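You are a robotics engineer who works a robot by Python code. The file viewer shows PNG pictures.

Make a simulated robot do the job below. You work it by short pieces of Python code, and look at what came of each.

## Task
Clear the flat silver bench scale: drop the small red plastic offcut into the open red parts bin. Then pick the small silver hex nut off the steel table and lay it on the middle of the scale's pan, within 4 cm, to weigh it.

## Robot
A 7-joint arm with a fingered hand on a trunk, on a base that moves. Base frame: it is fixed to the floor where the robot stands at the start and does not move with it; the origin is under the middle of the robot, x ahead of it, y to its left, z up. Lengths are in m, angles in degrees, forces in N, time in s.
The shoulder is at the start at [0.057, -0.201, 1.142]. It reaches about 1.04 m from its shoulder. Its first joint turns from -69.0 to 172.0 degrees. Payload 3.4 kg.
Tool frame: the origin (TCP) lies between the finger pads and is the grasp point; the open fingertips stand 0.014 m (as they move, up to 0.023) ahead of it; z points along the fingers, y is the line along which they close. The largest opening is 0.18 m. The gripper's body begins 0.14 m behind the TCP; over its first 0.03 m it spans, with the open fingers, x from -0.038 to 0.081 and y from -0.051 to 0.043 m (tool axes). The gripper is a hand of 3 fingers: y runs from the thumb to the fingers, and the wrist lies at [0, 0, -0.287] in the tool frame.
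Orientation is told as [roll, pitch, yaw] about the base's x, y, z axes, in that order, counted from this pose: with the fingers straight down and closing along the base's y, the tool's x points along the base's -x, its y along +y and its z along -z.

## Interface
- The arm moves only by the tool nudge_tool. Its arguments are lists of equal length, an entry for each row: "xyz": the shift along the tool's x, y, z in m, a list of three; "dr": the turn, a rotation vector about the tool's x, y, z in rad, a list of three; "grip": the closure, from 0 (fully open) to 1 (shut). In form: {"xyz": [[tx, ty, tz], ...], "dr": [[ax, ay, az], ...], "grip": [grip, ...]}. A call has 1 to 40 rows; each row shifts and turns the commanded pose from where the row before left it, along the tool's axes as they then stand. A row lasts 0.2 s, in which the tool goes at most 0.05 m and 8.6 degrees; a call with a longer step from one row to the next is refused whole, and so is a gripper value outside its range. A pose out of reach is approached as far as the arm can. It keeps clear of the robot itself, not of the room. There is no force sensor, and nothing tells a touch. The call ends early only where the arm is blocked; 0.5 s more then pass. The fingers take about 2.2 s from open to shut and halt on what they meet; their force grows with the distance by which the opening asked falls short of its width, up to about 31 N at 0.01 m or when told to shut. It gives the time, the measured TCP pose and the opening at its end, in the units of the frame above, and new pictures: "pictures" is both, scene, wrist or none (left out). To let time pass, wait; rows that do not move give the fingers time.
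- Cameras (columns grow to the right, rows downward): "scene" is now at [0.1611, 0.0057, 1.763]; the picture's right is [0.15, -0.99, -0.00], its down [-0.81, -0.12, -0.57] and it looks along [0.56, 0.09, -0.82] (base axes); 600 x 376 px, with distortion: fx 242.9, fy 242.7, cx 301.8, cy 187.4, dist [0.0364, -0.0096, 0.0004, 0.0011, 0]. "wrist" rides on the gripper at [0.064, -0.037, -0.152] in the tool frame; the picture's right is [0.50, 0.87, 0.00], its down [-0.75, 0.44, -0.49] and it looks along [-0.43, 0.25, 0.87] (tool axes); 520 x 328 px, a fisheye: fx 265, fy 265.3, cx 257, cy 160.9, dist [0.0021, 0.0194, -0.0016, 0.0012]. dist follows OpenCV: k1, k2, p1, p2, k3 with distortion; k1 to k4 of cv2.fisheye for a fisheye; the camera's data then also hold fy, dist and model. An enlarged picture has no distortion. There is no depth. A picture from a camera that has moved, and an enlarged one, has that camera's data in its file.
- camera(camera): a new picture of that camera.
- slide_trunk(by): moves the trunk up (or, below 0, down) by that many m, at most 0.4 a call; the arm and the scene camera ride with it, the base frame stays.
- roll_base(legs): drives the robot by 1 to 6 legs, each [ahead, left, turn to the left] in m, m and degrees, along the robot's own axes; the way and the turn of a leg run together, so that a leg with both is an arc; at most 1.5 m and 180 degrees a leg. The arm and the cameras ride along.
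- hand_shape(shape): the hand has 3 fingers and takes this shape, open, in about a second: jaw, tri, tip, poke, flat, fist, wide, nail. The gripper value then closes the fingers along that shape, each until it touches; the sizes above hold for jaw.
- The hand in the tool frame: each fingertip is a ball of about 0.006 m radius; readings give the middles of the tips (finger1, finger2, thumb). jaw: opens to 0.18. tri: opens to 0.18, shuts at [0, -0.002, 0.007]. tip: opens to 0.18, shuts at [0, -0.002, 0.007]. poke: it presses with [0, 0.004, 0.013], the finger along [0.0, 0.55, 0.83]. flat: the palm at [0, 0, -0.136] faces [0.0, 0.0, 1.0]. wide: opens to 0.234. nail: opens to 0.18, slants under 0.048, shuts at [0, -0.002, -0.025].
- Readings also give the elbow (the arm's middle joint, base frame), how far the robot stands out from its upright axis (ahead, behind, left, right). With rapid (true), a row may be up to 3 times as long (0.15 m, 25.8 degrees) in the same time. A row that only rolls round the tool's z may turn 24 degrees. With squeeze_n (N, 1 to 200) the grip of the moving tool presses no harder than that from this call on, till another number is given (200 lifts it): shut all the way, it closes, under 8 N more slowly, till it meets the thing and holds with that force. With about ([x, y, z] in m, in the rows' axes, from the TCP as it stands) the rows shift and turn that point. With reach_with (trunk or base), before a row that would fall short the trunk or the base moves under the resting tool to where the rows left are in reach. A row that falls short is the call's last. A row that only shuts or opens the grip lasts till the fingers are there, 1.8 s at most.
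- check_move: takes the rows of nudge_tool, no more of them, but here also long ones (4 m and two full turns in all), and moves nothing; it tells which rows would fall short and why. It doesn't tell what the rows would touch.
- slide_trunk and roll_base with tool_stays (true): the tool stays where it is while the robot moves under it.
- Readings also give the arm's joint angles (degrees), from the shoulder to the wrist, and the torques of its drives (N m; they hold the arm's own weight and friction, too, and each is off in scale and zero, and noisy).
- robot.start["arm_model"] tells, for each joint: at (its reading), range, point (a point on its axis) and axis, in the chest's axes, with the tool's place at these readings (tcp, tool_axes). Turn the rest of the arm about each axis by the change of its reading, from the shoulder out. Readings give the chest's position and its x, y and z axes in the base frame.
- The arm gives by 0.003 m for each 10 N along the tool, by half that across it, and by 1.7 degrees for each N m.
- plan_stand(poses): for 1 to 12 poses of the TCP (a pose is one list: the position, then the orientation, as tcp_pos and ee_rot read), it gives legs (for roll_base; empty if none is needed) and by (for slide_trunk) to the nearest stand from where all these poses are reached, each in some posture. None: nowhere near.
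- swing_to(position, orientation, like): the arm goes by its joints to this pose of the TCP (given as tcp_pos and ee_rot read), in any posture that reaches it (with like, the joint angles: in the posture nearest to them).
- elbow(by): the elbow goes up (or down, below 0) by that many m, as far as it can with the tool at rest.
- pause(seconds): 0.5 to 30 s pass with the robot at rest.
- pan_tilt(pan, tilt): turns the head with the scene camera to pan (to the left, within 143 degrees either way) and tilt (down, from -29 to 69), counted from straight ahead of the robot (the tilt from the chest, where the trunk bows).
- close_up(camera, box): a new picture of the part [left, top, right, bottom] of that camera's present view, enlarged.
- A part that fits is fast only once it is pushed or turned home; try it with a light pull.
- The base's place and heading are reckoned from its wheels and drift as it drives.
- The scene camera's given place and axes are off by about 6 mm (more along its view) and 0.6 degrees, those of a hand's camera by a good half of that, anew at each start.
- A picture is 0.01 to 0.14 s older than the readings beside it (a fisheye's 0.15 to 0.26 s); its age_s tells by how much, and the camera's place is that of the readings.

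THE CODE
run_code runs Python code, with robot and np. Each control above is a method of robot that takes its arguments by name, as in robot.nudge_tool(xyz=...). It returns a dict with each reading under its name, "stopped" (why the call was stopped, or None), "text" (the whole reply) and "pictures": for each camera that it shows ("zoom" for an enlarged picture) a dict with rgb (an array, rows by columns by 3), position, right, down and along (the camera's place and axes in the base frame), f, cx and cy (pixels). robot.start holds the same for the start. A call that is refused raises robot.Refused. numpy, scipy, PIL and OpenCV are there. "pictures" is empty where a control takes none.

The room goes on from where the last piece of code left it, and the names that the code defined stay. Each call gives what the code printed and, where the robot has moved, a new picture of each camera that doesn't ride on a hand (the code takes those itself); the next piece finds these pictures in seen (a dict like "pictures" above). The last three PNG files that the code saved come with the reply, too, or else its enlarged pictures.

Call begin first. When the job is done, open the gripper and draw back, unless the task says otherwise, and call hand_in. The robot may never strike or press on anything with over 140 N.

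Request:
begin()

```text
The code runs in /workdir/runs/start0.
clock: 0.0
tcp_pos: [0.5212, -0.0533, 0.9945]
ee_rot: [0.2, 0.0, -0.1]
finger_gap: 0.1798
shape: jaw
fingertips: [[0.0826, 0.0482, 0.0068], [-0.0835, 0.0477, 0.0066], [0.0003, -0.0954, 0.0062]]
joint angles: [93.5, 27.9, -63.2, 93.8, -91.9, 115.3, 154.7]
joint torques: [27.81, -1.19, 7.34, 0.27, 0.83, 0.32, -0.34]
elbow: [0.4132, -0.3546, 1.135]
trunk travel left (down, up): [-0.25, 0.292]
robot x, y, heading: [0.0033, -0.0038, 0.1]
stands out: [0.635, 0.27, 0.249, 0.442]
chest position: [0.0409, -0.0042, 1.1427]
chest axes: [[0.9918, 0.0004, -0.1276], [0.0, 1.0, 0.0032], [0.1276, -0.0032, 0.9918]]
head pan, tilt: [8.7, 55.2]
at 0 s; pictures: scene
```

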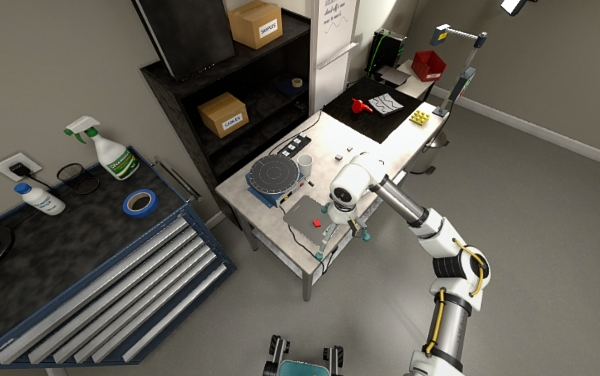

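```python
from PIL import Image
import cv2, time
print(robot.start.keys())
print(robot.start['arm_model'])
def save(p,name,scale=1):
    im=Image.fromarray(np.asarray(p['rgb']).astype(np.uint8))
    if scale!=1: im=im.resize((int(im.width*scale),int(im.height*scale)),Image.LANCZOS)
    im.save(name)
r=robot.close_up(camera='scene',box=[210,130,390,290]); z1=r['pictures']['zoom']; save(z1,'a.png')
print(r['text']); print({k:v for k,v in z1.items() if k!='rgb'}, z1['rgb'].shape)
r=robot.close_up(camera='scene',box=[310,20,490,170]); z2=r['pictures']['zoom']; save(z2,'b.png')
r=robot.camera(camera='wrist'); w=r['pictures']['wrist']; save(w,'c.png',2)
print({k:v for k,v in w.items() if k!='rgb'})
```

```text
dict_keys(['stopped', 'text', 'clock', 'tcp_pos', 'ee_rot', 'finger_gap', 'shape', 'fingertips', 'joint angles', 'joint torques', 'elbow', 'trunk travel left (down, up)', 'robot x, y, heading', 'stands out', 'chest position', 'chest axes', 'head pan, tilt', 'pictures', 'arm_model'])
{'at': [93.52, 27.85, -63.23, 93.8, -91.95, 115.26, 154.72], 'range': [[-66.0, 170.0], [-23.0, 147.0], [-147.0, 147.0], [2.0, 144.0], [-164.0, 164.0], [-115.0, 115.0], [-172.0, 172.0]], 'point': [[0.0153, -0.1224, 0.0006], [0.0152, -0.1973, 0.0008], [0.1171, -0.2512, 0.0077], [0.3671, -0.3517, 0.0389], [0.4334, -0.2718, 0.0951], [0.4531, -0.0454, 0.2005], [0.4603, -0.0457, 0.1459]], 'axis': [[-0.0004, -1.0, 0.0032], [0.0655, -0.0032, -0.9978], [0.8821, -0.4674, 0.0594], [-0.2686, -0.3952, 0.8784], [0.3277, 0.8201, 0.4692], [-0.8961, 0.4271, -0.1205], [0.1308, -0.0055, -0.9914]], 'slides': [False, False, False, False, False, False, False], 'tcp': [0.4907, -0.047, -0.0843], 'tool_axes': [[-0.9914, 0.0001, -0.1308], [0.0008, 1.0, -0.0054], [0.1308, -0.0055, -0.9914]]}
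2.36 times; it has an f, cx and cy of its own
{'position': array([0.1611, 0.0057, 1.763 ]), 'right': array([ 0.1519, -0.9884, -0.0038]), 'down': array([-0.8138, -0.1229, -0.568 ]), 'along': array([ 0.5609,  0.0894, -0.823 ]), 'f': 574.1, 'cx': 304.4, 'cy': 135.5, 'age_s': 0.028} (377, 600, 3)
{'position': array([ 0.4573, -0.0905,  1.1453]), 'right': array([-4.995e-01,  8.663e-01,  2.000e-04]), 'down': array([0.7542, 0.4348, 0.4922]), 'along': array([ 0.4263,  0.246 , -0.8706]), 'f': 265.0, 'cx': 257.0, 'cy': 160.9, 'fy': 265.3, 'dist': array([ 0.0021,  0.0194, -0.0016,  0.0012]), 'model': 'fisheye', 'age_s': 0.232}
at 0 s; pictures: a.png, b.png, c.png
```

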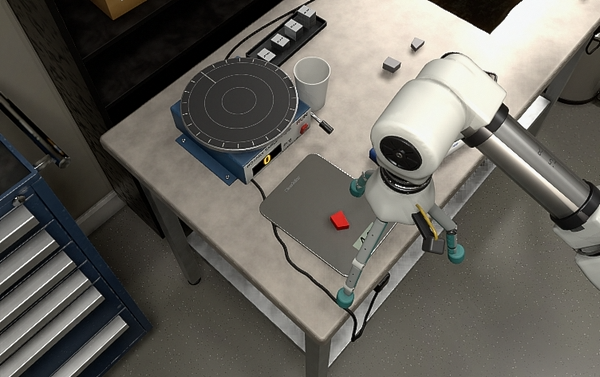

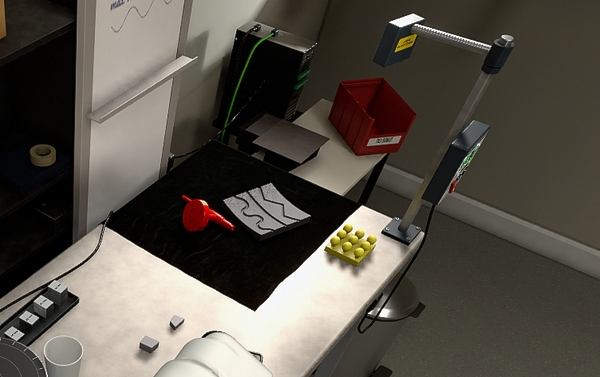

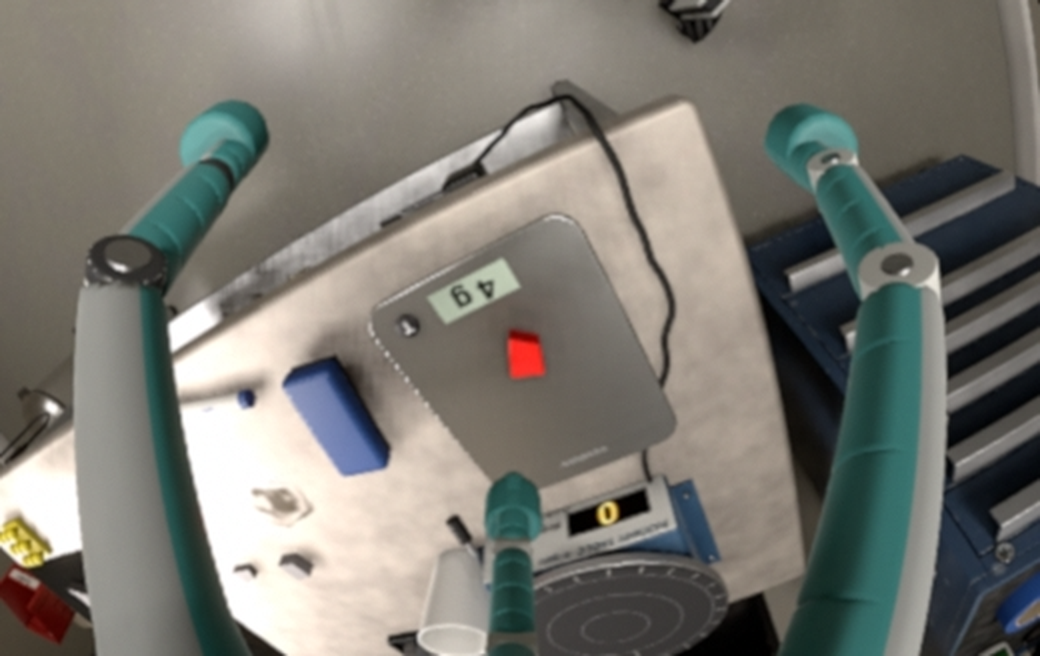

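```python
r=robot.close_up(camera='wrist',box=[90,220,190,310]); z=r['pictures']['zoom']; save(z,'a.png')
r=robot.close_up(camera='wrist',box=[200,120,320,220]); zo=r['pictures']['zoom']; save(zo,'b.png')
r=robot.close_up(camera='scene',box=[390,35,470,100]); zb=r['pictures']['zoom']; save(zb,'c.png')
```

```text
at 0 s; pictures: a.png, b.png, c.png
```

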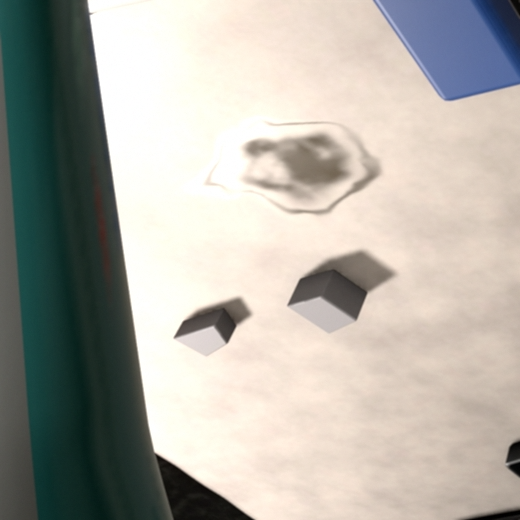

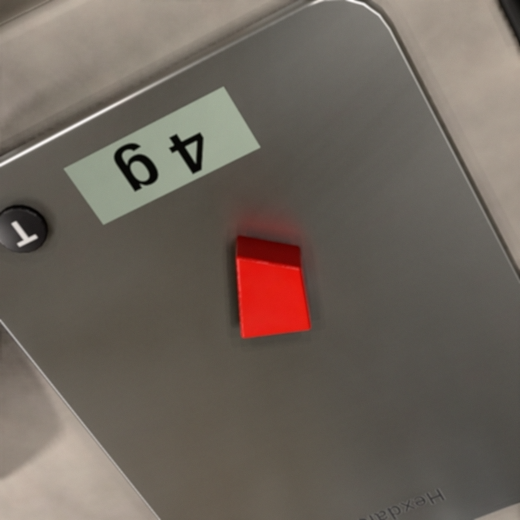

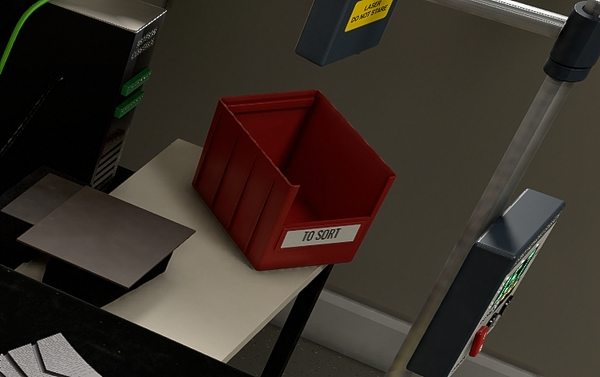

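```python
from scipy.spatial.transform import Rotation as Rot
np.set_printoptions(precision=4,suppress=True)
R0=np.diag([-1.,1,-1])
def Rof(e): return Rot.from_euler('xyz',e,degrees=True).as_matrix()@R0
def eul(R): return Rot.from_matrix(R@R0.T).as_euler('xyz',degrees=True)
def ray(p,u,v):
    fx=p['f']; fy=p.get('fy',fx)
    K=np.array([[fx,0,p['cx']],[0,fy,p['cy']],[0,0,1.]])
    pt=np.array([[[u,v]]],float)
    if p.get('model')=='fisheye':
        xd=(u-p['cx'])/fx; yd=(v-p['cy'])/fy; rd=np.hypot(xd,yd); th=rd; k=p['dist']
        for i in range(30):
            th=rd/(1+k[0]*th**2+k[1]*th**4+k[2]*th**6+k[3]*th**8)
        s=np.sin(th)/max(rd,1e-9); c=np.array([xd*s,yd*s,np.cos(th)])
    elif 'dist' in p and p['dist'] is not None:
        x,y=cv2.undistortPoints(pt,K,np.array(p['dist'],float))[0,0]; c=np.array([x,y,1])
    else: c=np.array([(u-p['cx'])/fx,(v-p['cy'])/fy,1])
    d=c[0]*np.array(p['right'])+c[1]*np.array(p['down'])+c[2]*np.array(p['along'])
    return np.array(p['position'],float),d/np.linalg.norm(d)
def proj(p,X):
    X=np.array(X,float)-p['position']; c=np.array([X@p['right'],X@p['down'],X@p['along']])
    fx=p['f']; fy=p.get('fy',fx)
    if p.get('model')=='fisheye':
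        rr=np.hypot(c[0],c[1]); th=np.arctan2(rr,c[2]); k=p['dist']
        td=th*(1+k[0]*th**2+k[1]*th**4+k[2]*th**6+k[3]*th**8)
        return np.array([p['cx']+fx*td*c[0]/rr,p['cy']+fy*td*c[1]/rr])
    x,y=c[0]/c[2],c[1]/c[2]
    if 'dist' in p and p['dist'] is not None:
        k1,k2,p1,p2,k3=p['dist']; r2=x*x+y*y; f=1+k1*r2+k2*r2**2+k3*r2**3
        x,y=x*f+2*p1*x*y+p2*(r2+2*x*x), y*f+p1*(r2+2*y*y)+2*p2*x*y
    return np.array([p['cx']+fx*x,p['cy']+fy*y])
def onz(p,u,v,z):
    o,d=ray(p,u,v); return o+d*(z-o[2])/d[2]
def tri(*obs):
    A=np.zeros((3,3)); b=np.zeros(3); rs=[ray(*o) for o in obs]
    for o,d in rs:
        M=np.eye(3)-np.outer(d,d); A+=M; b+=M@o
    X=np.linalg.solve(A,b)
    return X,[round(float(np.linalg.norm(np.cross(X-o,d))),4) for o,d in rs]
print(robot.start['pictures']['scene'].keys())
print('offcut',tri((z1,339,219),(zo,273,300)))
print('cube1',tri((z1,392,62),(z,328,315)))
print('cube2',tri((z1,417,43),(z,205,341)))
print('table corner',tri((z1,322,338),(w,344,50)))
```

```text
dict_keys(['position', 'right', 'down', 'along', 'f', 'cx', 'cy', 'fy', 'dist', 'model', 'age_s', 'rgb'])
offcut (array([0.6232, 0.0173, 0.8435]), [0.0032, 0.0032])
cube1 (array([ 1.016 , -0.0512,  0.8304]), [0.0002, 0.0002])
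cube2 (array([ 1.0862, -0.1043,  0.8249]), [0.0015, 0.0015])
table corner (array([0.4242, 0.0215, 0.7997]), [0.0014, 0.0014])
at 0 s; pictures: none, as the robot has not moved
```

```python
S=dict(robot.start); G=[0.0]
def upd(r):
    S.update({k:v for k,v in r.items() if k not in('pictures',)}); return r
def pose(): return np.array(S['tcp_pos'],float),Rof(S['ee_rot'])
def rows_to(p1,R1,p0=None,Rs=None,step=0.03,astep=6.0):
    if p0 is None: p0,Rs=pose()
    p1=np.array(p1,float)
    rv=Rot.from_matrix(Rs.T@R1).as_rotvec()
    n=int(max(1,np.ceil(np.linalg.norm(p1-p0)/step),np.ceil(np.degrees(np.linalg.norm(rv))/astep)))
    xyz=[];dr=[];Rc=Rs.copy()
    for i in range(n):
        xyz.append((Rc.T@((p1-p0)/n)).tolist()); dr.append((rv/n).tolist())
        Rc=Rc@Rot.from_rotvec(rv/n).as_matrix()
    return xyz,dr
def brief(r=None):
    r=r or S
    print('t',r.get('clock'),'stop',r.get('stopped'),'tcp',r['tcp_pos'],r['ee_rot'],'gap',r['finger_gap'],'q',r['joint angles'],'elb',r['elbow'],'base',r['robot x, y, heading'])
def goto(p1,R1=None,grip=None,step=0.03,astep=6.0,pics=None,**kw):
    if R1 is None: R1=pose()[1]
    if grip is not None: G[0]=grip
    xyz,dr=rows_to(p1,R1,step=step,astep=astep)
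    r=None
    for i in range(0,len(xyz),40):
        a=dict(xyz=xyz[i:i+40],dr=dr[i:i+40],grip=[G[0]]*len(xyz[i:i+40]),**kw)
        if pics and i+40>=len(xyz): a['pictures']=pics
        r=upd(robot.nudge_tool(**a))
        if r['stopped']: break
    brief(r); return r
def check(p1,R1=None):
    if R1 is None: R1=pose()[1]
    xyz,dr=rows_to(p1,R1,step=0.05,astep=8)
    r=robot.check_move(xyz=xyz,dr=dr,grip=[G[0]]*len(xyz)); print(r['text']); return r
check([0.66,-0.2,1.08],Rof([0,0,0]))
check([0.66,-0.2,1.08],Rof([0,0,-40]))
check([0.623,0.017,0.84],Rof([0,0,0]))
```

```text
every row is in reach
fingertips at the last pose, as now bent (base frame): [[0.577, -0.151, 1.074], [0.743, -0.151, 1.074], [0.66, -0.295, 1.075]]
every row is in reach
fingertips at the last pose, as now bent (base frame): [[0.627, -0.109, 1.074], [0.754, -0.215, 1.075], [0.598, -0.272, 1.075]]
every row is in reach
fingertips at the last pose, as now bent (base frame): [[0.539, 0.065, 0.834], [0.705, 0.066, 0.834], [0.622, -0.078, 0.834]]
at 0 s; pictures: scene
```

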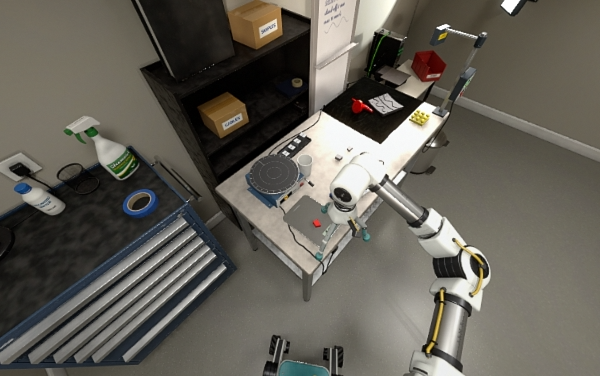

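```python
r=goto([0.72,-0.25,1.06],Rof([0,0,-20]),pics='both')
w2=r['pictures']['wrist']; save(w2,'a.png',2)
```

```text
t 3.4 stop None tcp [0.7197, -0.2479, 1.0626] [-0.4, 0.2, -19.9] gap 0.1798 q [113.4, 28.5, -87.8, 41.7, -88.2, 107.6, 123.6] elb [0.3964, -0.3565, 1.2466] base [0.0033, -0.0038, 0.1]
at 3 s; pictures: scene, a.png
```

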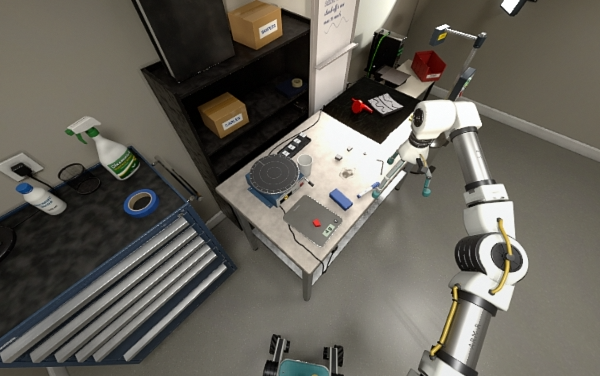

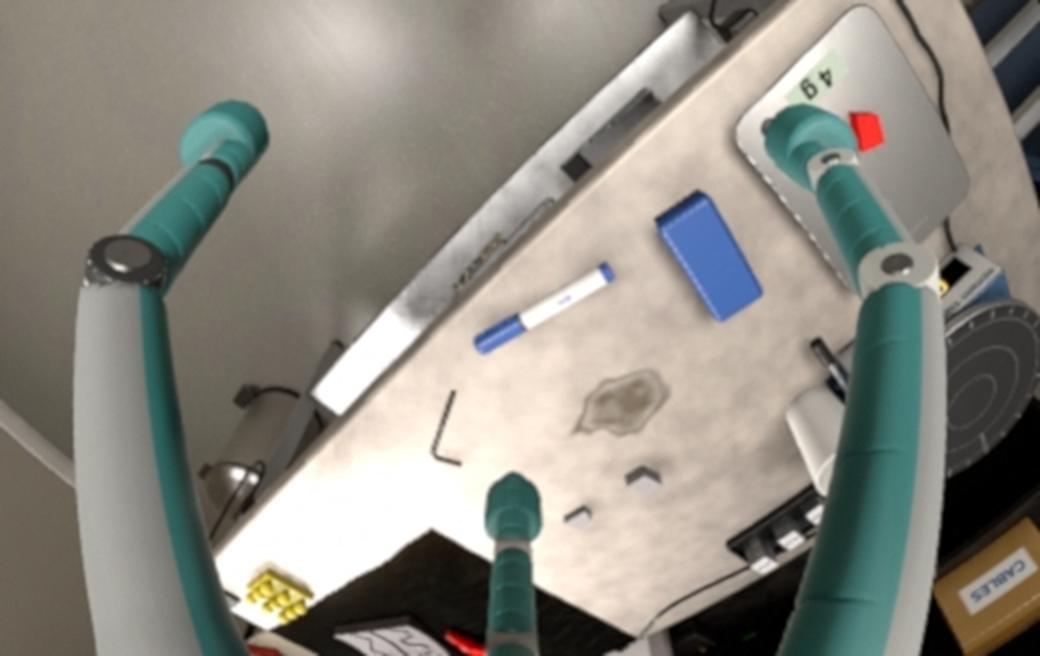

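```python
r=robot.close_up(camera='scene',box=[315,125,405,200]); za=r['pictures']['zoom']; save(za,'a.png',1.6)
r=robot.close_up(camera='scene',box=[270,180,360,260]); zb2=r['pictures']['zoom']; save(zb2,'b.png',1.6)
r=robot.close_up(camera='scene',box=[355,90,445,165]); zc=r['pictures']['zoom']; save(zc,'c.png',1.6)
```

```text
at 3 s; pictures: a.png, b.png, c.png
```

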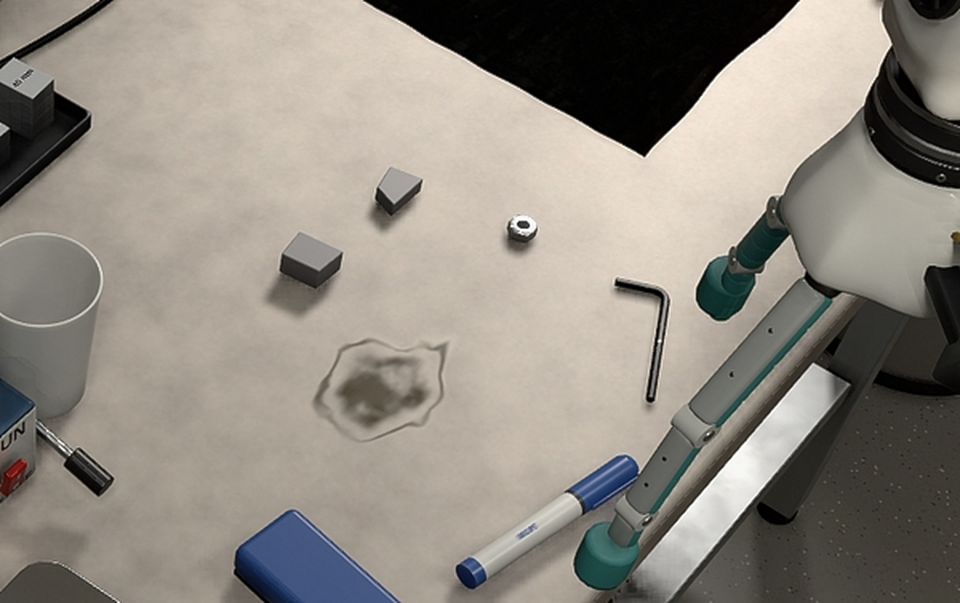

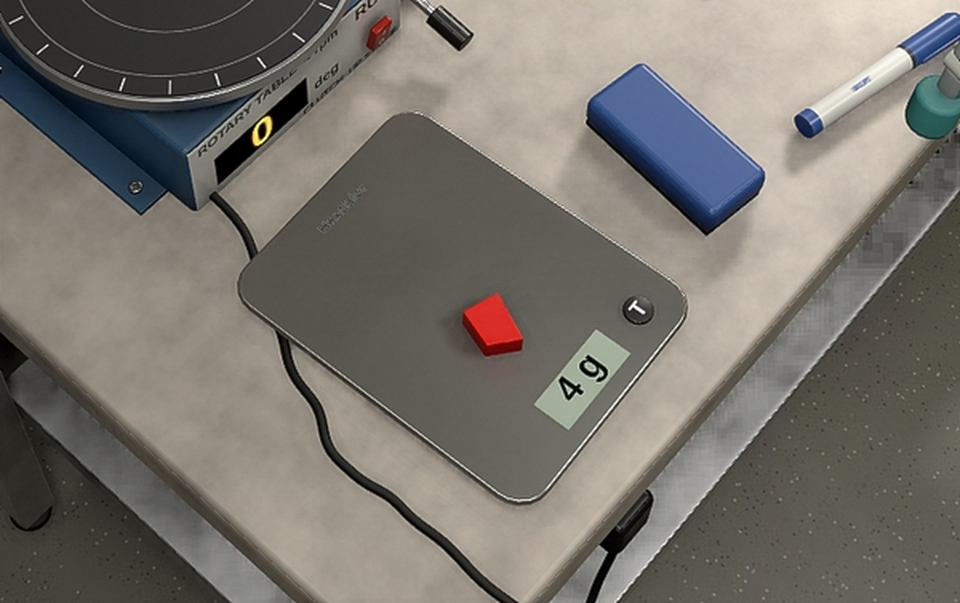

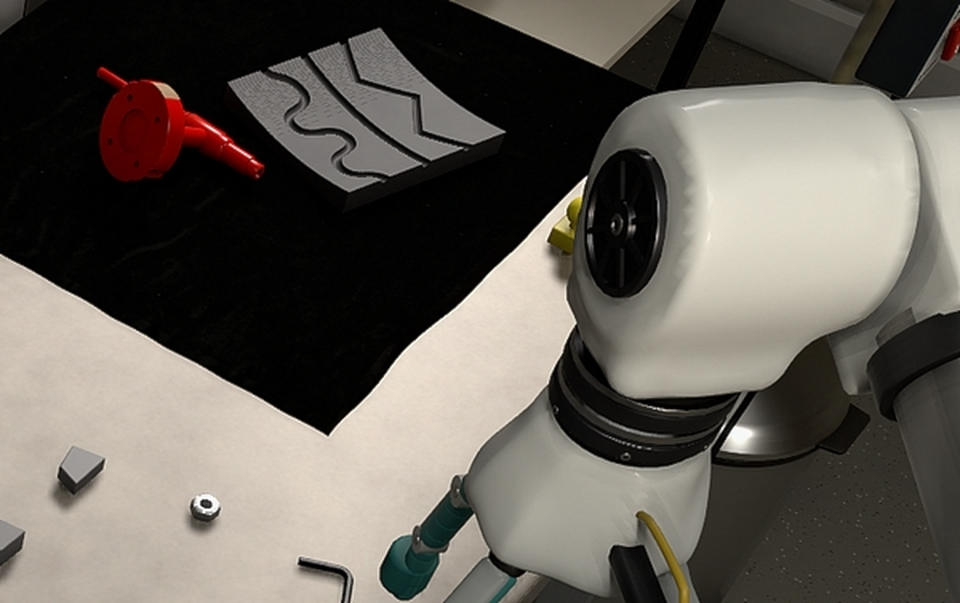

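```python
print('nut',onz(za,521/1.6,226/1.6,0.815))
print('hexkey end',tri((za,651/1.6,400/1.6),(w2,454/2,392/2)))
print('hexkey end2',tri((za,616/1.6,282/1.6),(w2,461/2,463/2)))
print('marker cap',tri((za,468/1.6,572/1.6),(w2,608/2,272/2)))
print('cloth corner',tri((za,646/1.6,156/1.6),(w2,433/2,529/2)))
for n,(u,v) in dict(a=(405,100),b=(228,287),c=(525,513),d=(697,303)).items(): print('scale',n,onz(zb2,u/1.6,v/1.6,0.828))
for n,(u,v) in dict(a=(462,316),b=(498,293),c=(523,338),d=(487,345)).items(): print('offcut',n,onz(zb2,u/1.6,v/1.6,0.843))
for n,(u,v) in dict(a=(237,237),b=(300,247),c=(301,268),d=(311,331),e=(241,337),f=(238,258)).items(): print('offcut w',n,onz(zo,u,v,0.843))
s0=robot.start['pictures']['scene']
for n,(u,v) in dict(near=(310,274),left=(216,188),farR=(450,112),edge=(380,196)).items(): print('table',n,onz(s0,u,v,0.81))
for zt in (0.7,0.75,0.8):
    print(zt,[onz(zb,u,v,zt) for u,v in [(193,187),(256,270),(352,261),(180,139),(226,362)]])
```

```text
nut [ 1.0717 -0.1855  0.815 ]
hexkey end (array([ 0.9512, -0.2675,  0.8065]), [0.0044, 0.0044])
hexkey end2 (array([ 1.0416, -0.2485,  0.8098]), [0.0036, 0.0036])
marker cap (array([ 0.8046, -0.1567,  0.8085]), [0.0039, 0.0039])
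cloth corner (array([ 1.1421, -0.2677,  0.825 ]), [0.0036, 0.0036])
scale a [0.7673 0.0874 0.828 ]
scale b [0.6257 0.169  0.828 ]
scale c [ 0.5178 -0.0134  0.828 ]
scale d [ 0.6556 -0.0966  0.828 ]
offcut a [0.62   0.0339 0.843 ]
offcut b [0.6372 0.0157 0.843 ]
offcut c [ 0.6117 -0.0012  0.843 ]
offcut d [0.6045 0.018  0.843 ]
offcut w a [ 0.6123 -0.0045  0.843 ]
offcut w b [0.6055 0.0146 0.843 ]
offcut w c [0.612 0.019 0.843]
offcut w d [0.6314 0.0347 0.843 ]
offcut w e [0.6451 0.0158 0.843 ]
offcut w f [ 0.6189 -0.0004  0.843 ]
table near [0.4187 0.0175 0.81  ]
table left [0.7464 0.5118 0.81  ]
table farR [ 1.4794 -0.6764  0.81  ]
table edge [ 0.8168 -0.2558  0.81  ]
0.7 [array([ 2.1461, -0.5532,  0.7   ]), array([ 1.9581, -0.6142,  0.7   ]), array([ 1.9967, -0.7388,  0.7   ]), array([ 2.2703, -0.547 ,  0.7   ]), array([ 1.7558, -0.5553,  0.7   ])]
0.75 [array([ 2.0527, -0.5269,  0.75  ]), array([ 1.8736, -0.585 ,  0.75  ]), array([ 1.9104, -0.7038,  0.75  ]), array([ 2.1711, -0.521 ,  0.75  ]), array([ 1.6808, -0.5289,  0.75  ])]
0.8 [array([ 1.9593, -0.5006,  0.8   ]), array([ 1.7891, -0.5559,  0.8   ]), array([ 1.8241, -0.6688,  0.8   ]), array([ 2.0719, -0.495 ,  0.8   ]), array([ 1.6058, -0.5026,  0.8   ])]
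at 3 s; pictures: none, as the robot has not moved
```

```python
for yaw in (40,-50,-140):
    print(yaw); check([0.618,0.016,0.95],Rof([0,0,yaw])); check([0.618,0.016,0.83],Rof([0,0,yaw]))
r=upd(robot.hand_shape(shape='nail')); print(r['text'])
for g in (0.4,0.6,0.7,0.75,0.8,0.85,0.9,1.0,0.7):
    r=upd(robot.nudge_tool(xyz=[[0,0,0]],dr=[[0,0,0]],grip=[g])); G[0]=g
    print(g,r['finger_gap'],r['fingertips'],r['clock'])
r=robot.camera(camera='wrist'); save(r['pictures']['wrist'],'a.png',2)
```

```text
40
every row is in reach
fingertips at the last pose, as now bent (base frame): [[0.524, -0.001, 0.942], [0.651, 0.106, 0.942], [0.68, -0.058, 0.942]]
every row is in reach
fingertips at the last pose, as now bent (base frame): [[0.525, -0.001, 0.822], [0.652, 0.106, 0.822], [0.681, -0.058, 0.822]]
-50
would fall short: row 7 (row 7: joint 3, 7 at its end (1 is at the shoulder); short by 0.009 m and 1.0 degrees; another posture of the arm reaches the last pose; with reach_with the robot looks for a place from which the rows are in reach)
fingertips at the last pose, as now bent (base frame): [[0.602, 0.11, 0.942], [0.709, -0.017, 0.943], [0.545, -0.046, 0.942]]
would fall short: row 8 (row 8: joint 3, 7 at its end (1 is at the shoulder); short by 0.035 m and 3.0 degrees; another posture of the arm reaches the last pose; with reach_with the robot looks for a place from which the rows are in reach)
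fingertips at the last pose, as now bent (base frame): [[0.603, 0.11, 0.822], [0.709, -0.017, 0.823], [0.546, -0.046, 0.822]]
-140
would fall short: row 7, 8, 9, 10, 11, 12, 13, 14, 15, 16 (row 7: joint 3, 7 at its end (1 is at the shoulder); short by 0.021 m and 8.0 degrees; another posture of the arm reaches the last pose; with reach_with the robot looks for a place from which the rows are in reach)
fingertips at the last pose, as now bent (base frame): [[0.713, 0.032, 0.943], [0.586, -0.074, 0.942], [0.557, 0.089, 0.942]]
would fall short: row 6, 7, 8, 9, 10, 11, 12, 13, 14, 15, 16 (row 6: joint 3, 7 at its end (1 is at the shoulder); short by 0.006 m and 2.0 degrees; another posture of the arm reaches the last pose; with reach_with the robot looks for a place from which the rows are in reach)
fingertips at the last pose, as now bent (base frame): [[0.714, 0.032, 0.823], [0.586, -0.074, 0.822], [0.558, 0.089, 0.822]]
clock: 4.3
tcp_pos: [0.7197, -0.2477, 1.0626]
ee_rot: [-0.4, 0.2, -19.9]
finger_gap: 0.1798
shape: nail
fingertips: [[0.0826, 0.0482, 0.0068], [-0.0835, 0.0477, 0.0066], [0.0003, -0.0954, 0.0062]]
joint angles: [113.4, 28.4, -87.8, 41.7, -88.2, 107.6, 123.6]
joint torques: [33.09, -4.09, 5.49, -0.19, 0.89, 0.37, -0.4]
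elbow: [0.3964, -0.3565, 1.2466]
trunk travel left (down, up): [-0.25, 0.292]
robot x, y, heading: [0.0033, -0.0038, 0.1]
stands out: [0.822, 0.27, 0.249, 0.425]
chest position: [0.0406, -0.0046, 1.1467]
chest axes: [[0.9923, 0.0005, -0.1242], [0.0, 1.0, 0.0041], [0.1242, -0.0041, 0.9922]]
head pan, tilt: [8.7, 55.2]
0.4 0.1091 [[0.0522, 0.0303, 0.0081], [-0.0515, 0.03, 0.0084], [0.0003, -0.0611, 0.0074]] 6.0
0.6 0.072 [[0.0334, 0.0199, 0.007], [-0.0338, 0.0203, 0.0069], [0.0001, -0.0413, 0.0067]] 7.0
0.7 0.0551 [[0.0255, 0.0137, -0.0152], [-0.0254, 0.0137, -0.0148], [0.0003, -0.0309, -0.0159]] 8.2
0.75 0.0438 [[0.025, 0.0131, -0.0233], [-0.0251, 0.0134, -0.0241], [-0.0001, -0.0288, -0.024]] 9.4
0.8 0.0355 [[0.0212, 0.0117, -0.0248], [-0.0211, 0.0122, -0.0245], [-0.0002, -0.0244, -0.0242]] 10.5
0.85 0.0263 [[0.0172, 0.0105, -0.0246], [-0.0174, 0.0105, -0.0249], [-0.0002, -0.02, -0.0251]] 11.6
0.9 0.0183 [[0.0129, 0.0071, -0.0252], [-0.0128, 0.0079, -0.0257], [-0.0004, -0.0162, -0.0253]] 12.9
1.0 0.0001 [[0.0039, 0.0024, -0.0262], [-0.0039, 0.003, -0.026], [-0.0002, -0.0033, -0.0279]] 14.4
0.7 0.0537 [[0.0285, 0.0159, -0.0167], [-0.0286, 0.0161, -0.0162], [-0.0004, -0.0341, -0.0167]] 15.3
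at 15 s; pictures: scene, a.png
```

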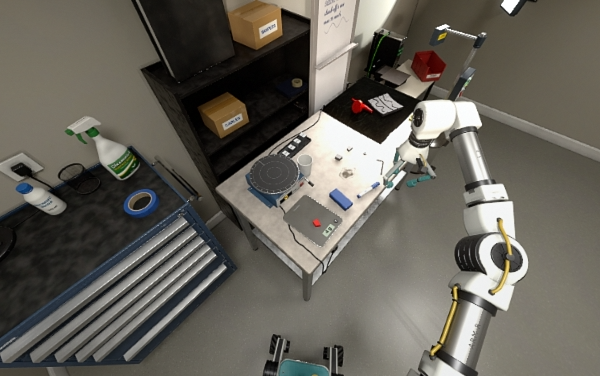

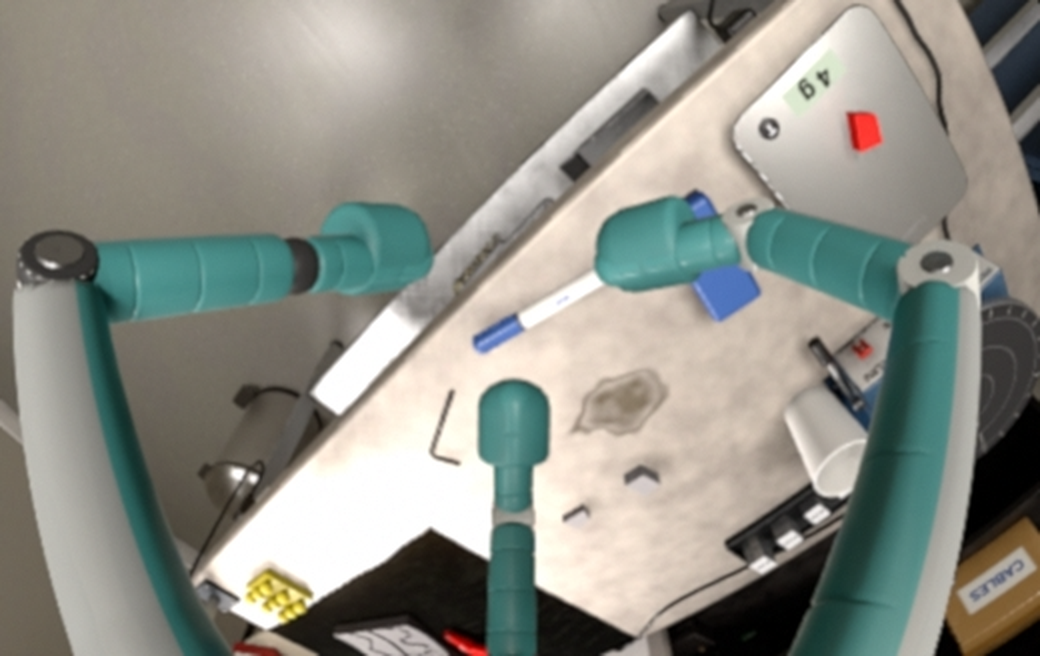

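```python
r=goto([0.60,0.0,0.98],Rof([0,0,33]),grip=0.8,pics='both')
print(r['fingertips'])
w3=r['pictures']['wrist']; save(w3,'a.png',2)
s=r['pictures']['scene']; u,v=proj(s,S['tcp_pos']); print(u,v)
r=robot.close_up(camera='scene',box=[u-45,v-40,u+45,v+30]); save(r['pictures']['zoom'],'b.png',1.5)
upd(robot.hand_shape(shape='tip'))
r=upd(robot.nudge_tool(xyz=[[0,0,0]],dr=[[0,0,0]],grip=[0.8],pictures='wrist')); print(r['finger_gap'],r['fingertips'])
w4=r['pictures']['wrist']; save(w4,'c.png',2)
```

```text
t 17.9 stop None tcp [0.5989, -0.0007, 0.9799] [0.0, -0.5, 32.8] gap 0.0362 q [107.6, 20.7, -86.6, 75.3, -82.8, 98.8, 112.6] elb [0.4217, -0.3064, 1.2079] base [0.0033, -0.0037, 0.1]
[[0.0208, 0.0117, -0.0252], [-0.021, 0.0117, -0.0248], [-0.0001, -0.0247, -0.0254]]
322.754643573295 212.00174598741978
0.0338 [[0.0175, 0.0098, 0.0073], [-0.0193, 0.0109, 0.0073], [0.0006, -0.0221, 0.0064]]
at 21 s; pictures: scene, a.png, b.png, c.png
```

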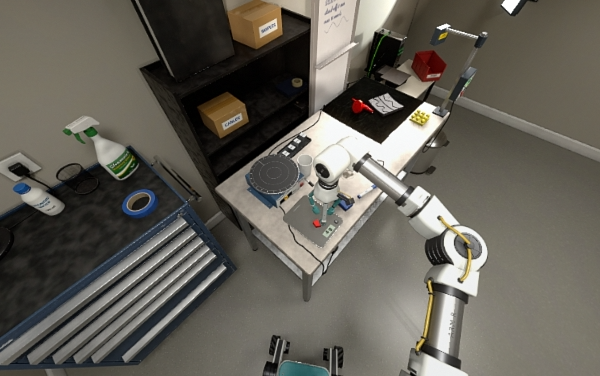

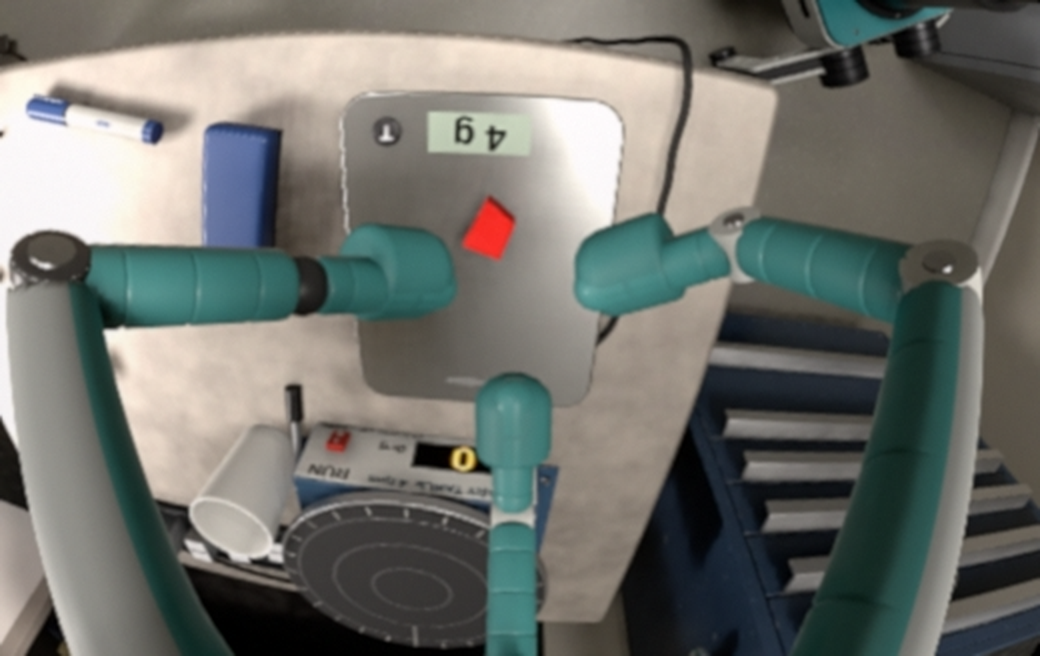

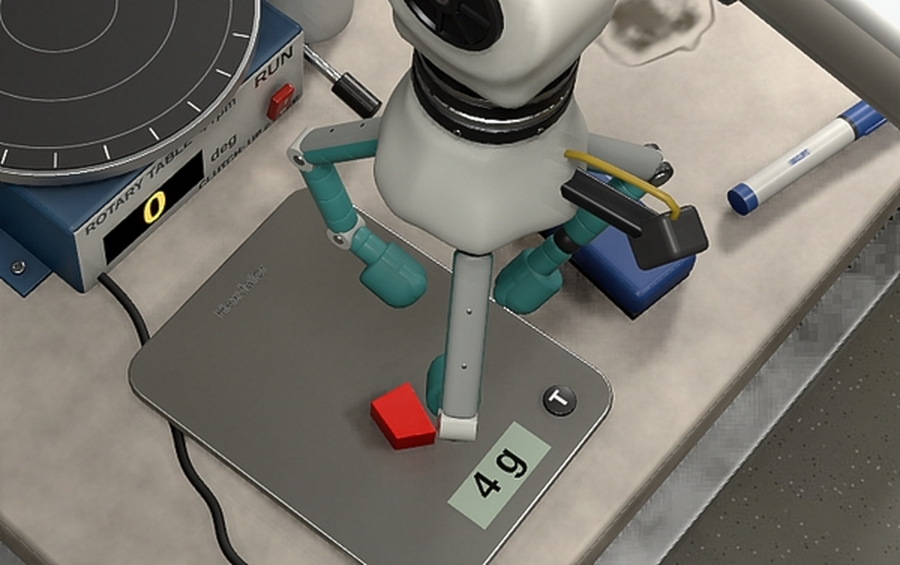

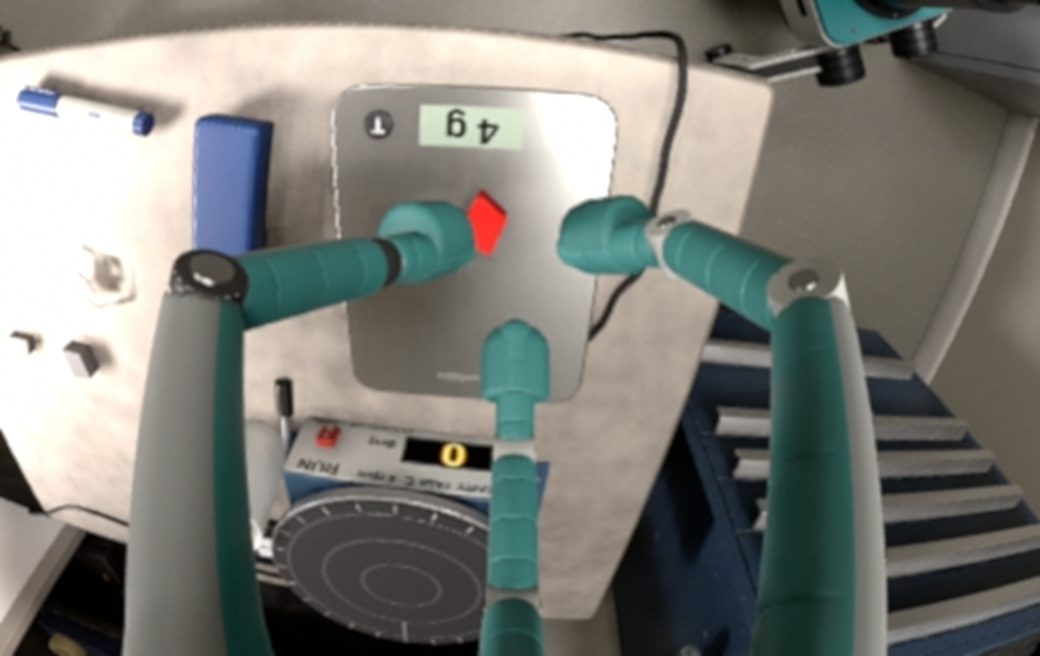

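```python
views=[]
def zoom_at(X,half=45,cam='wrist'):
    p=robot.camera(camera=cam)['pictures'][cam]
    u,v=proj(p,X); H,W=p['rgb'].shape[:2]
    u=np.clip(u,half,W-half); v=np.clip(v,half,H-half)
    return robot.close_up(camera=cam,box=[float(u-half),float(v-half),float(u+half),float(v+half)])['pictures']['zoom']
def rest(t=0.5): return upd(robot.pause(seconds=t))
G[0]=0.0
for pos,yaw in [([0.60,0.0,0.96],33),([0.60,-0.01,0.96],90),([0.60,0.0,0.96],0),([0.53,-0.06,0.97],33),([0.66,0.03,0.99],40)]:
    r=goto(pos,Rof([0,0,yaw])); rest()
    zz=zoom_at([0.61,-0.005,0.83],half=50)
    views.append((zz,pose()))
ims=[np.asarray(v[0]['rgb']) for v in views]
print([i.shape for i in ims])
Image.fromarray(np.vstack([np.hstack(ims[:3]),np.hstack(ims[3:]+[ims[0]*0])]).astype(np.uint8)).save('a.png')
```

```text
t 22.3 stop None tcp [0.6001, 0.0005, 0.9602] [0.0, 0.2, 33.2] gap 0.1135 q [106.1, 20.4, -87.4, 75.1, -83.6, 97.8, 112.1] elb [0.4252, -0.3093, 1.1983] base [0.0033, -0.0038, 0.1]
t 25.4 stop None tcp [0.6015, -0.0108, 0.9604] [0.3, 0.1, 90.1] gap 0.18 q [105.0, 21.5, -85.5, 75.6, -84.8, 99.1, 54.8] elb [0.4229, -0.3127, 1.1921] base [0.0033, -0.0038, 0.1]
t 29.7 stop None tcp [0.5999, 0.0013, 0.9599] [0.1, -0.4, 0.3] gap 0.18 q [105.8, 20.6, -88.0, 75.8, -83.7, 96.6, 145.4] elb [0.4212, -0.3032, 1.2039] base [0.0033, -0.0038, 0.1]
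t 31.9 stop None tcp [0.5297, -0.0593, 0.9695] [-0.2, 0.0, 32.7] gap 0.18 q [105.8, 32.6, -85.2, 94.1, -82.3, 99.2, 119.7] elb [0.3943, -0.3816, 1.2002] base [0.0032, -0.0038, 0.1]
t 34.1 stop None tcp [0.6585, 0.029, 0.9905] [0.1, 0.2, 40.2] gap 0.18 q [107.2, 10.7, -86.4, 55.3, -84.9, 100.3, 95.2] elb [0.4312, -0.2431, 1.2135] base [0.0034, -0.0038, 0.1]
[(520, 520, 3), (520, 520, 3), (520, 520, 3), (520, 520, 3), (520, 520, 3)]
at 35 s; pictures: scene, a.png
```

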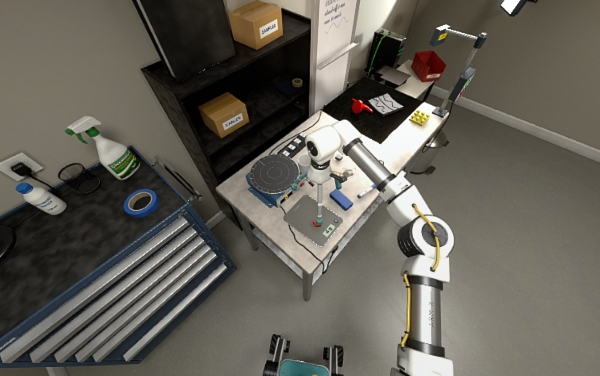

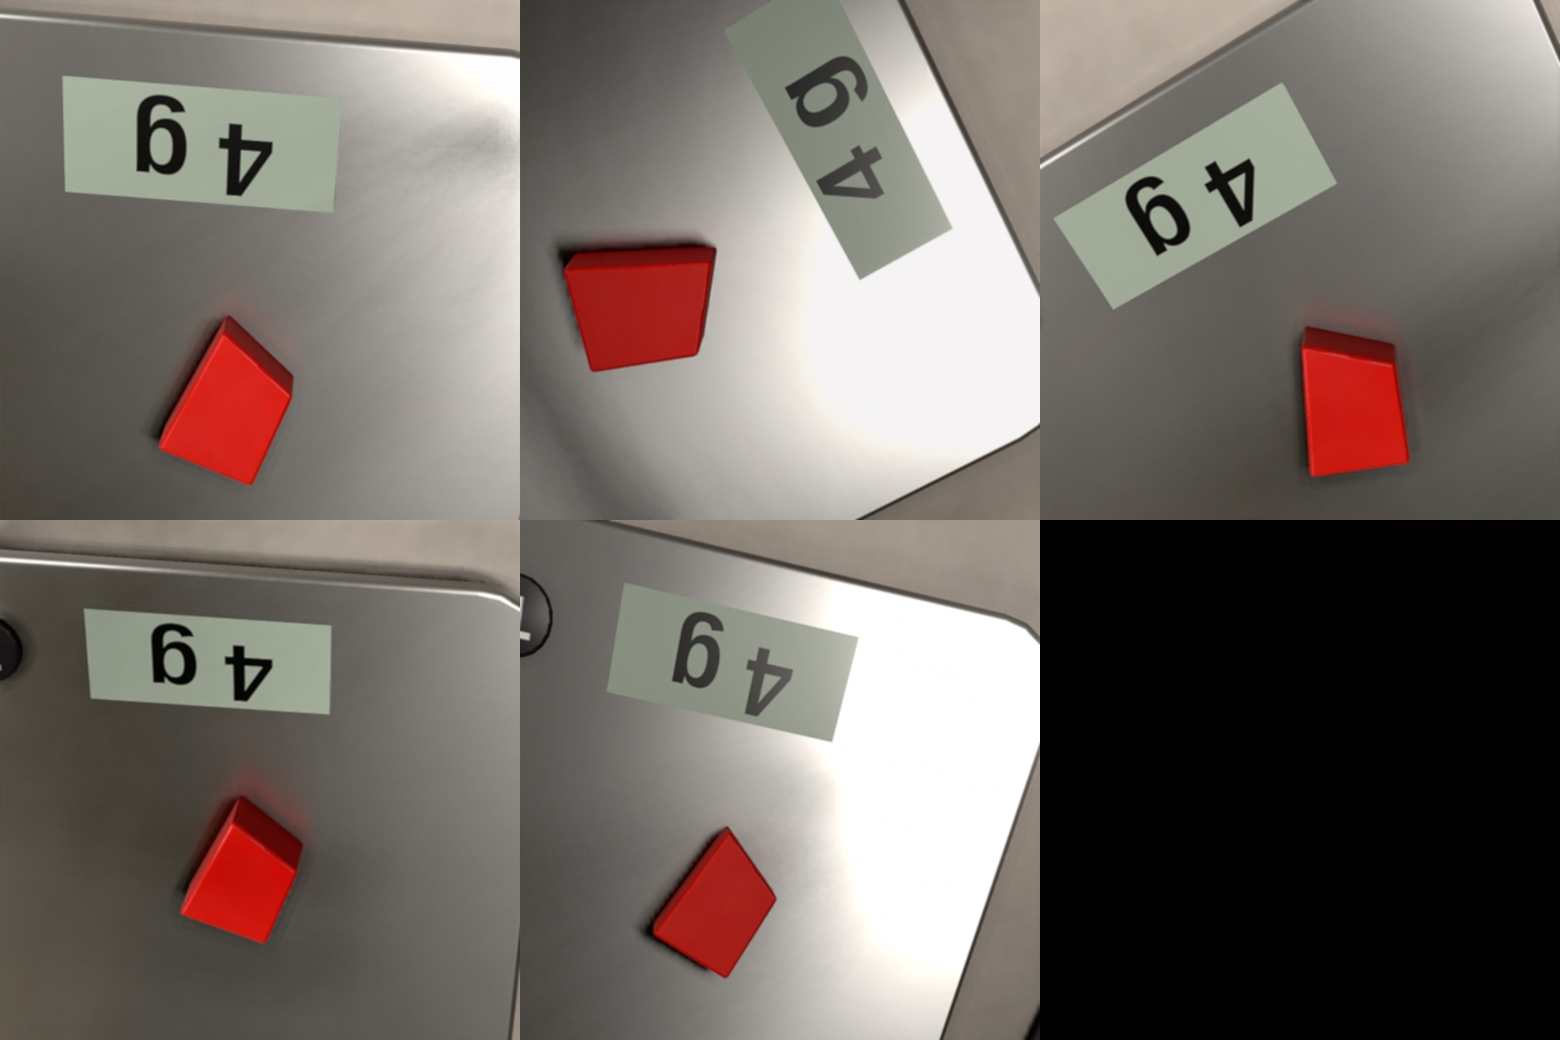

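```python
from scipy.optimize import least_squares
off=[(0,0),(520,0),(1040,0),(0,520),(520,520)]
raw=[dict(D1=(62,75),D2=(342,98),D3=(333,213),D4=(65,191),c=(224,334),d=(291,398),a=(251,485),b=(160,446)),
dict(D2=(952,229),D3=(860,279),D4=(724,31),b=(565,268),c=(711,262),d=(697,354),a=(593,372)),
dict(D1=(1054,218),D2=(1283,82),D3=(1337,183),D4=(1113,309),c=(1302,345),d=(1395,365),a=(1409,462),b=(1312,477)),
dict(D1=(84,608),D2=(331,626),D3=(330,714),D4=(91,698),c=(232,824),d=(297,867),a=(266,943),b=(181,912)),
dict(D1=(624,583),D2=(858,637),D3=(832,742),D4=(607,691),c=(727,829),d=(776,899),a=(726,977),b=(653,932))]
OBS=[]
for (zz,ps),o,rw in zip(views,off,raw):
    for k,(u,v) in rw.items(): OBS.append((zz,ps,k,u-o[0],v-o[1]))
def corr(p,ps,c):
    Rt=ps[1]; q={k:v for k,v in p.items()}
    dR=Rt@Rot.from_rotvec(c[3:6]).as_matrix()@Rt.T
    q['position']=np.array(p['position'])+Rt@c[:3]
    for k in('right','down','along'): q[k]=dR@np.array(p[k])
    return q
def bundle(OBS):
    names=sorted({o[2] for o in OBS})
    X0={n:tri(*[(o[0],o[3],o[4]) for o in OBS if o[2]==n])[0] for n in names}
    def f(x):
        c=x[:6]; res=[]
        for p,ps,k,u,v in OBS:
            i=names.index(k); res+=list((proj(corr(p,ps,c),x[6+3*i:9+3*i])-[u,v])/2.0)
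        return np.array(res+list(c[:3]/0.003)+list(c[3:]/np.radians(0.35)))
    sol=least_squares(f,np.concatenate([np.zeros(6)]+[X0[n] for n in names]),x_scale=0.001)
    cov=np.linalg.inv(sol.jac.T@sol.jac); sd=np.sqrt(np.diag(cov))
    print('cam',sol.x[:3],np.degrees(sol.x[3:6]),'sd',sd[:3],np.degrees(sd[3:6]),'rms px',2*np.sqrt(np.mean(sol.fun[:-6]**2)))
    P={n:sol.x[6+3*i:9+3*i] for i,n in enumerate(names)}
    for i,n in enumerate(names): print(n,P[n],'raw',X0[n],'sd',sd[6+3*i:9+3*i])
    return sol.x[:6],P
CAL,P=bundle(OBS)
for a,b in ('ab','bc','cd','da'):
    d=P[b]-P[a]; print(a,b,np.linalg.norm(d),np.degrees(np.arctan2(d[1],d[0])))
```

```text
cam [0.0026 0.0001 0.    ] [ 0.1051 -1.3315 -0.3497] sd [0.0008 0.0012 0.003 ] [0.2388 0.1667 0.0903] rms px 1.3675691672571484
D1 [ 0.6332 -0.0591  0.8229] raw [ 0.6297 -0.0612  0.8187] sd [0.0004 0.0003 0.0032]
D2 [ 0.5814 -0.0283  0.823 ] raw [ 0.5784 -0.0299  0.8168] sd [0.0003 0.0003 0.0032]
D3 [ 0.5936 -0.0077  0.8234] raw [ 0.5909 -0.0089  0.8166] sd [0.0003 0.0003 0.0032]
D4 [ 0.6453 -0.0385  0.8241] raw [ 0.6434 -0.0405  0.8161] sd [0.0003 0.0003 0.0032]
a [0.6375 0.0378 0.8389] raw [0.6362 0.0374 0.8309] sd [0.0003 0.0005 0.0032]
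b [0.6528 0.0198 0.838 ] raw [0.6516 0.019  0.8298] sd [0.0004 0.0004 0.0032]
c [0.6258 0.0019 0.8386] raw [0.624  0.0009 0.8314] sd [0.0003 0.0003 0.0032]
d [0.6191 0.0227 0.8366] raw [0.6172 0.0221 0.829 ] sd [0.0003 0.0004 0.0032]
a b 0.023643144766262177 -49.63580821781126
b c 0.03240186845463631 -146.5545444324892
c d 0.021929137628392752 107.92372515927553
d a 0.023943997242120162 39.25825245055115
at 35 s; pictures: none, as the robot has not moved
```

```python
r=goto([0.634,0.020,0.90],Rof([0,0,33]),grip=0.5); rest()
zz=zoom_at([0.63,0.01,0.83],half=70); v5=(zz,pose()); 
r=upd(robot.nudge_tool(xyz=[[0,0,0]],dr=[[0,0,0]],grip=[1.0])); rest(); print(S['fingertips'],S['finger_gap'])
p,R=pose()
zz2=zoom_at(p,half=50)
def mark(p,pts,cols=None,scale=1):
    im=np.ascontiguousarray(np.asarray(p['rgb']).astype(np.uint8))
    im=cv2.resize(im,None,fx=scale,fy=scale,interpolation=cv2.INTER_CUBIC)
    for i,(q,X,col) in enumerate(pts):
        u,v=(proj(q,X)+0.5)*scale-0.5; cv2.drawMarker(im,(int(round(u)),int(round(v))),col,cv2.MARKER_CROSS,10,1)
    return im
tips=[p+R@np.array(t) for t in S['fingertips']]
im2=mark(zz2,[(zz2,t,(255,0,0)) for t in tips]+[(corr(zz2,pose(),CAL),t,(255,255,0)) for t in tips],scale=1.5)
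im1=mark(zz,[(corr(zz,v5[1],CAL),X,(0,0,255)) for X in P.values()],scale=1.5)
Image.fromarray(np.hstack([im1,im2])).save('a.png')
```

```text
t 36.1 stop None tcp [0.6358, 0.0207, 0.8991] [0.0, 0.0, 33.0] gap 0.0941 q [100.4, 15.7, -88.7, 66.7, -88.1, 93.3, 108.1] elb [0.4348, -0.2727, 1.1672] base [0.0033, -0.0038, 0.1]
[[-0.0374, -0.0051, -0.0106], [0.0178, -0.0228, -0.0067], [-0.0007, 0.0209, -0.0033]] 0.0
at 41 s; pictures: scene, a.png
```

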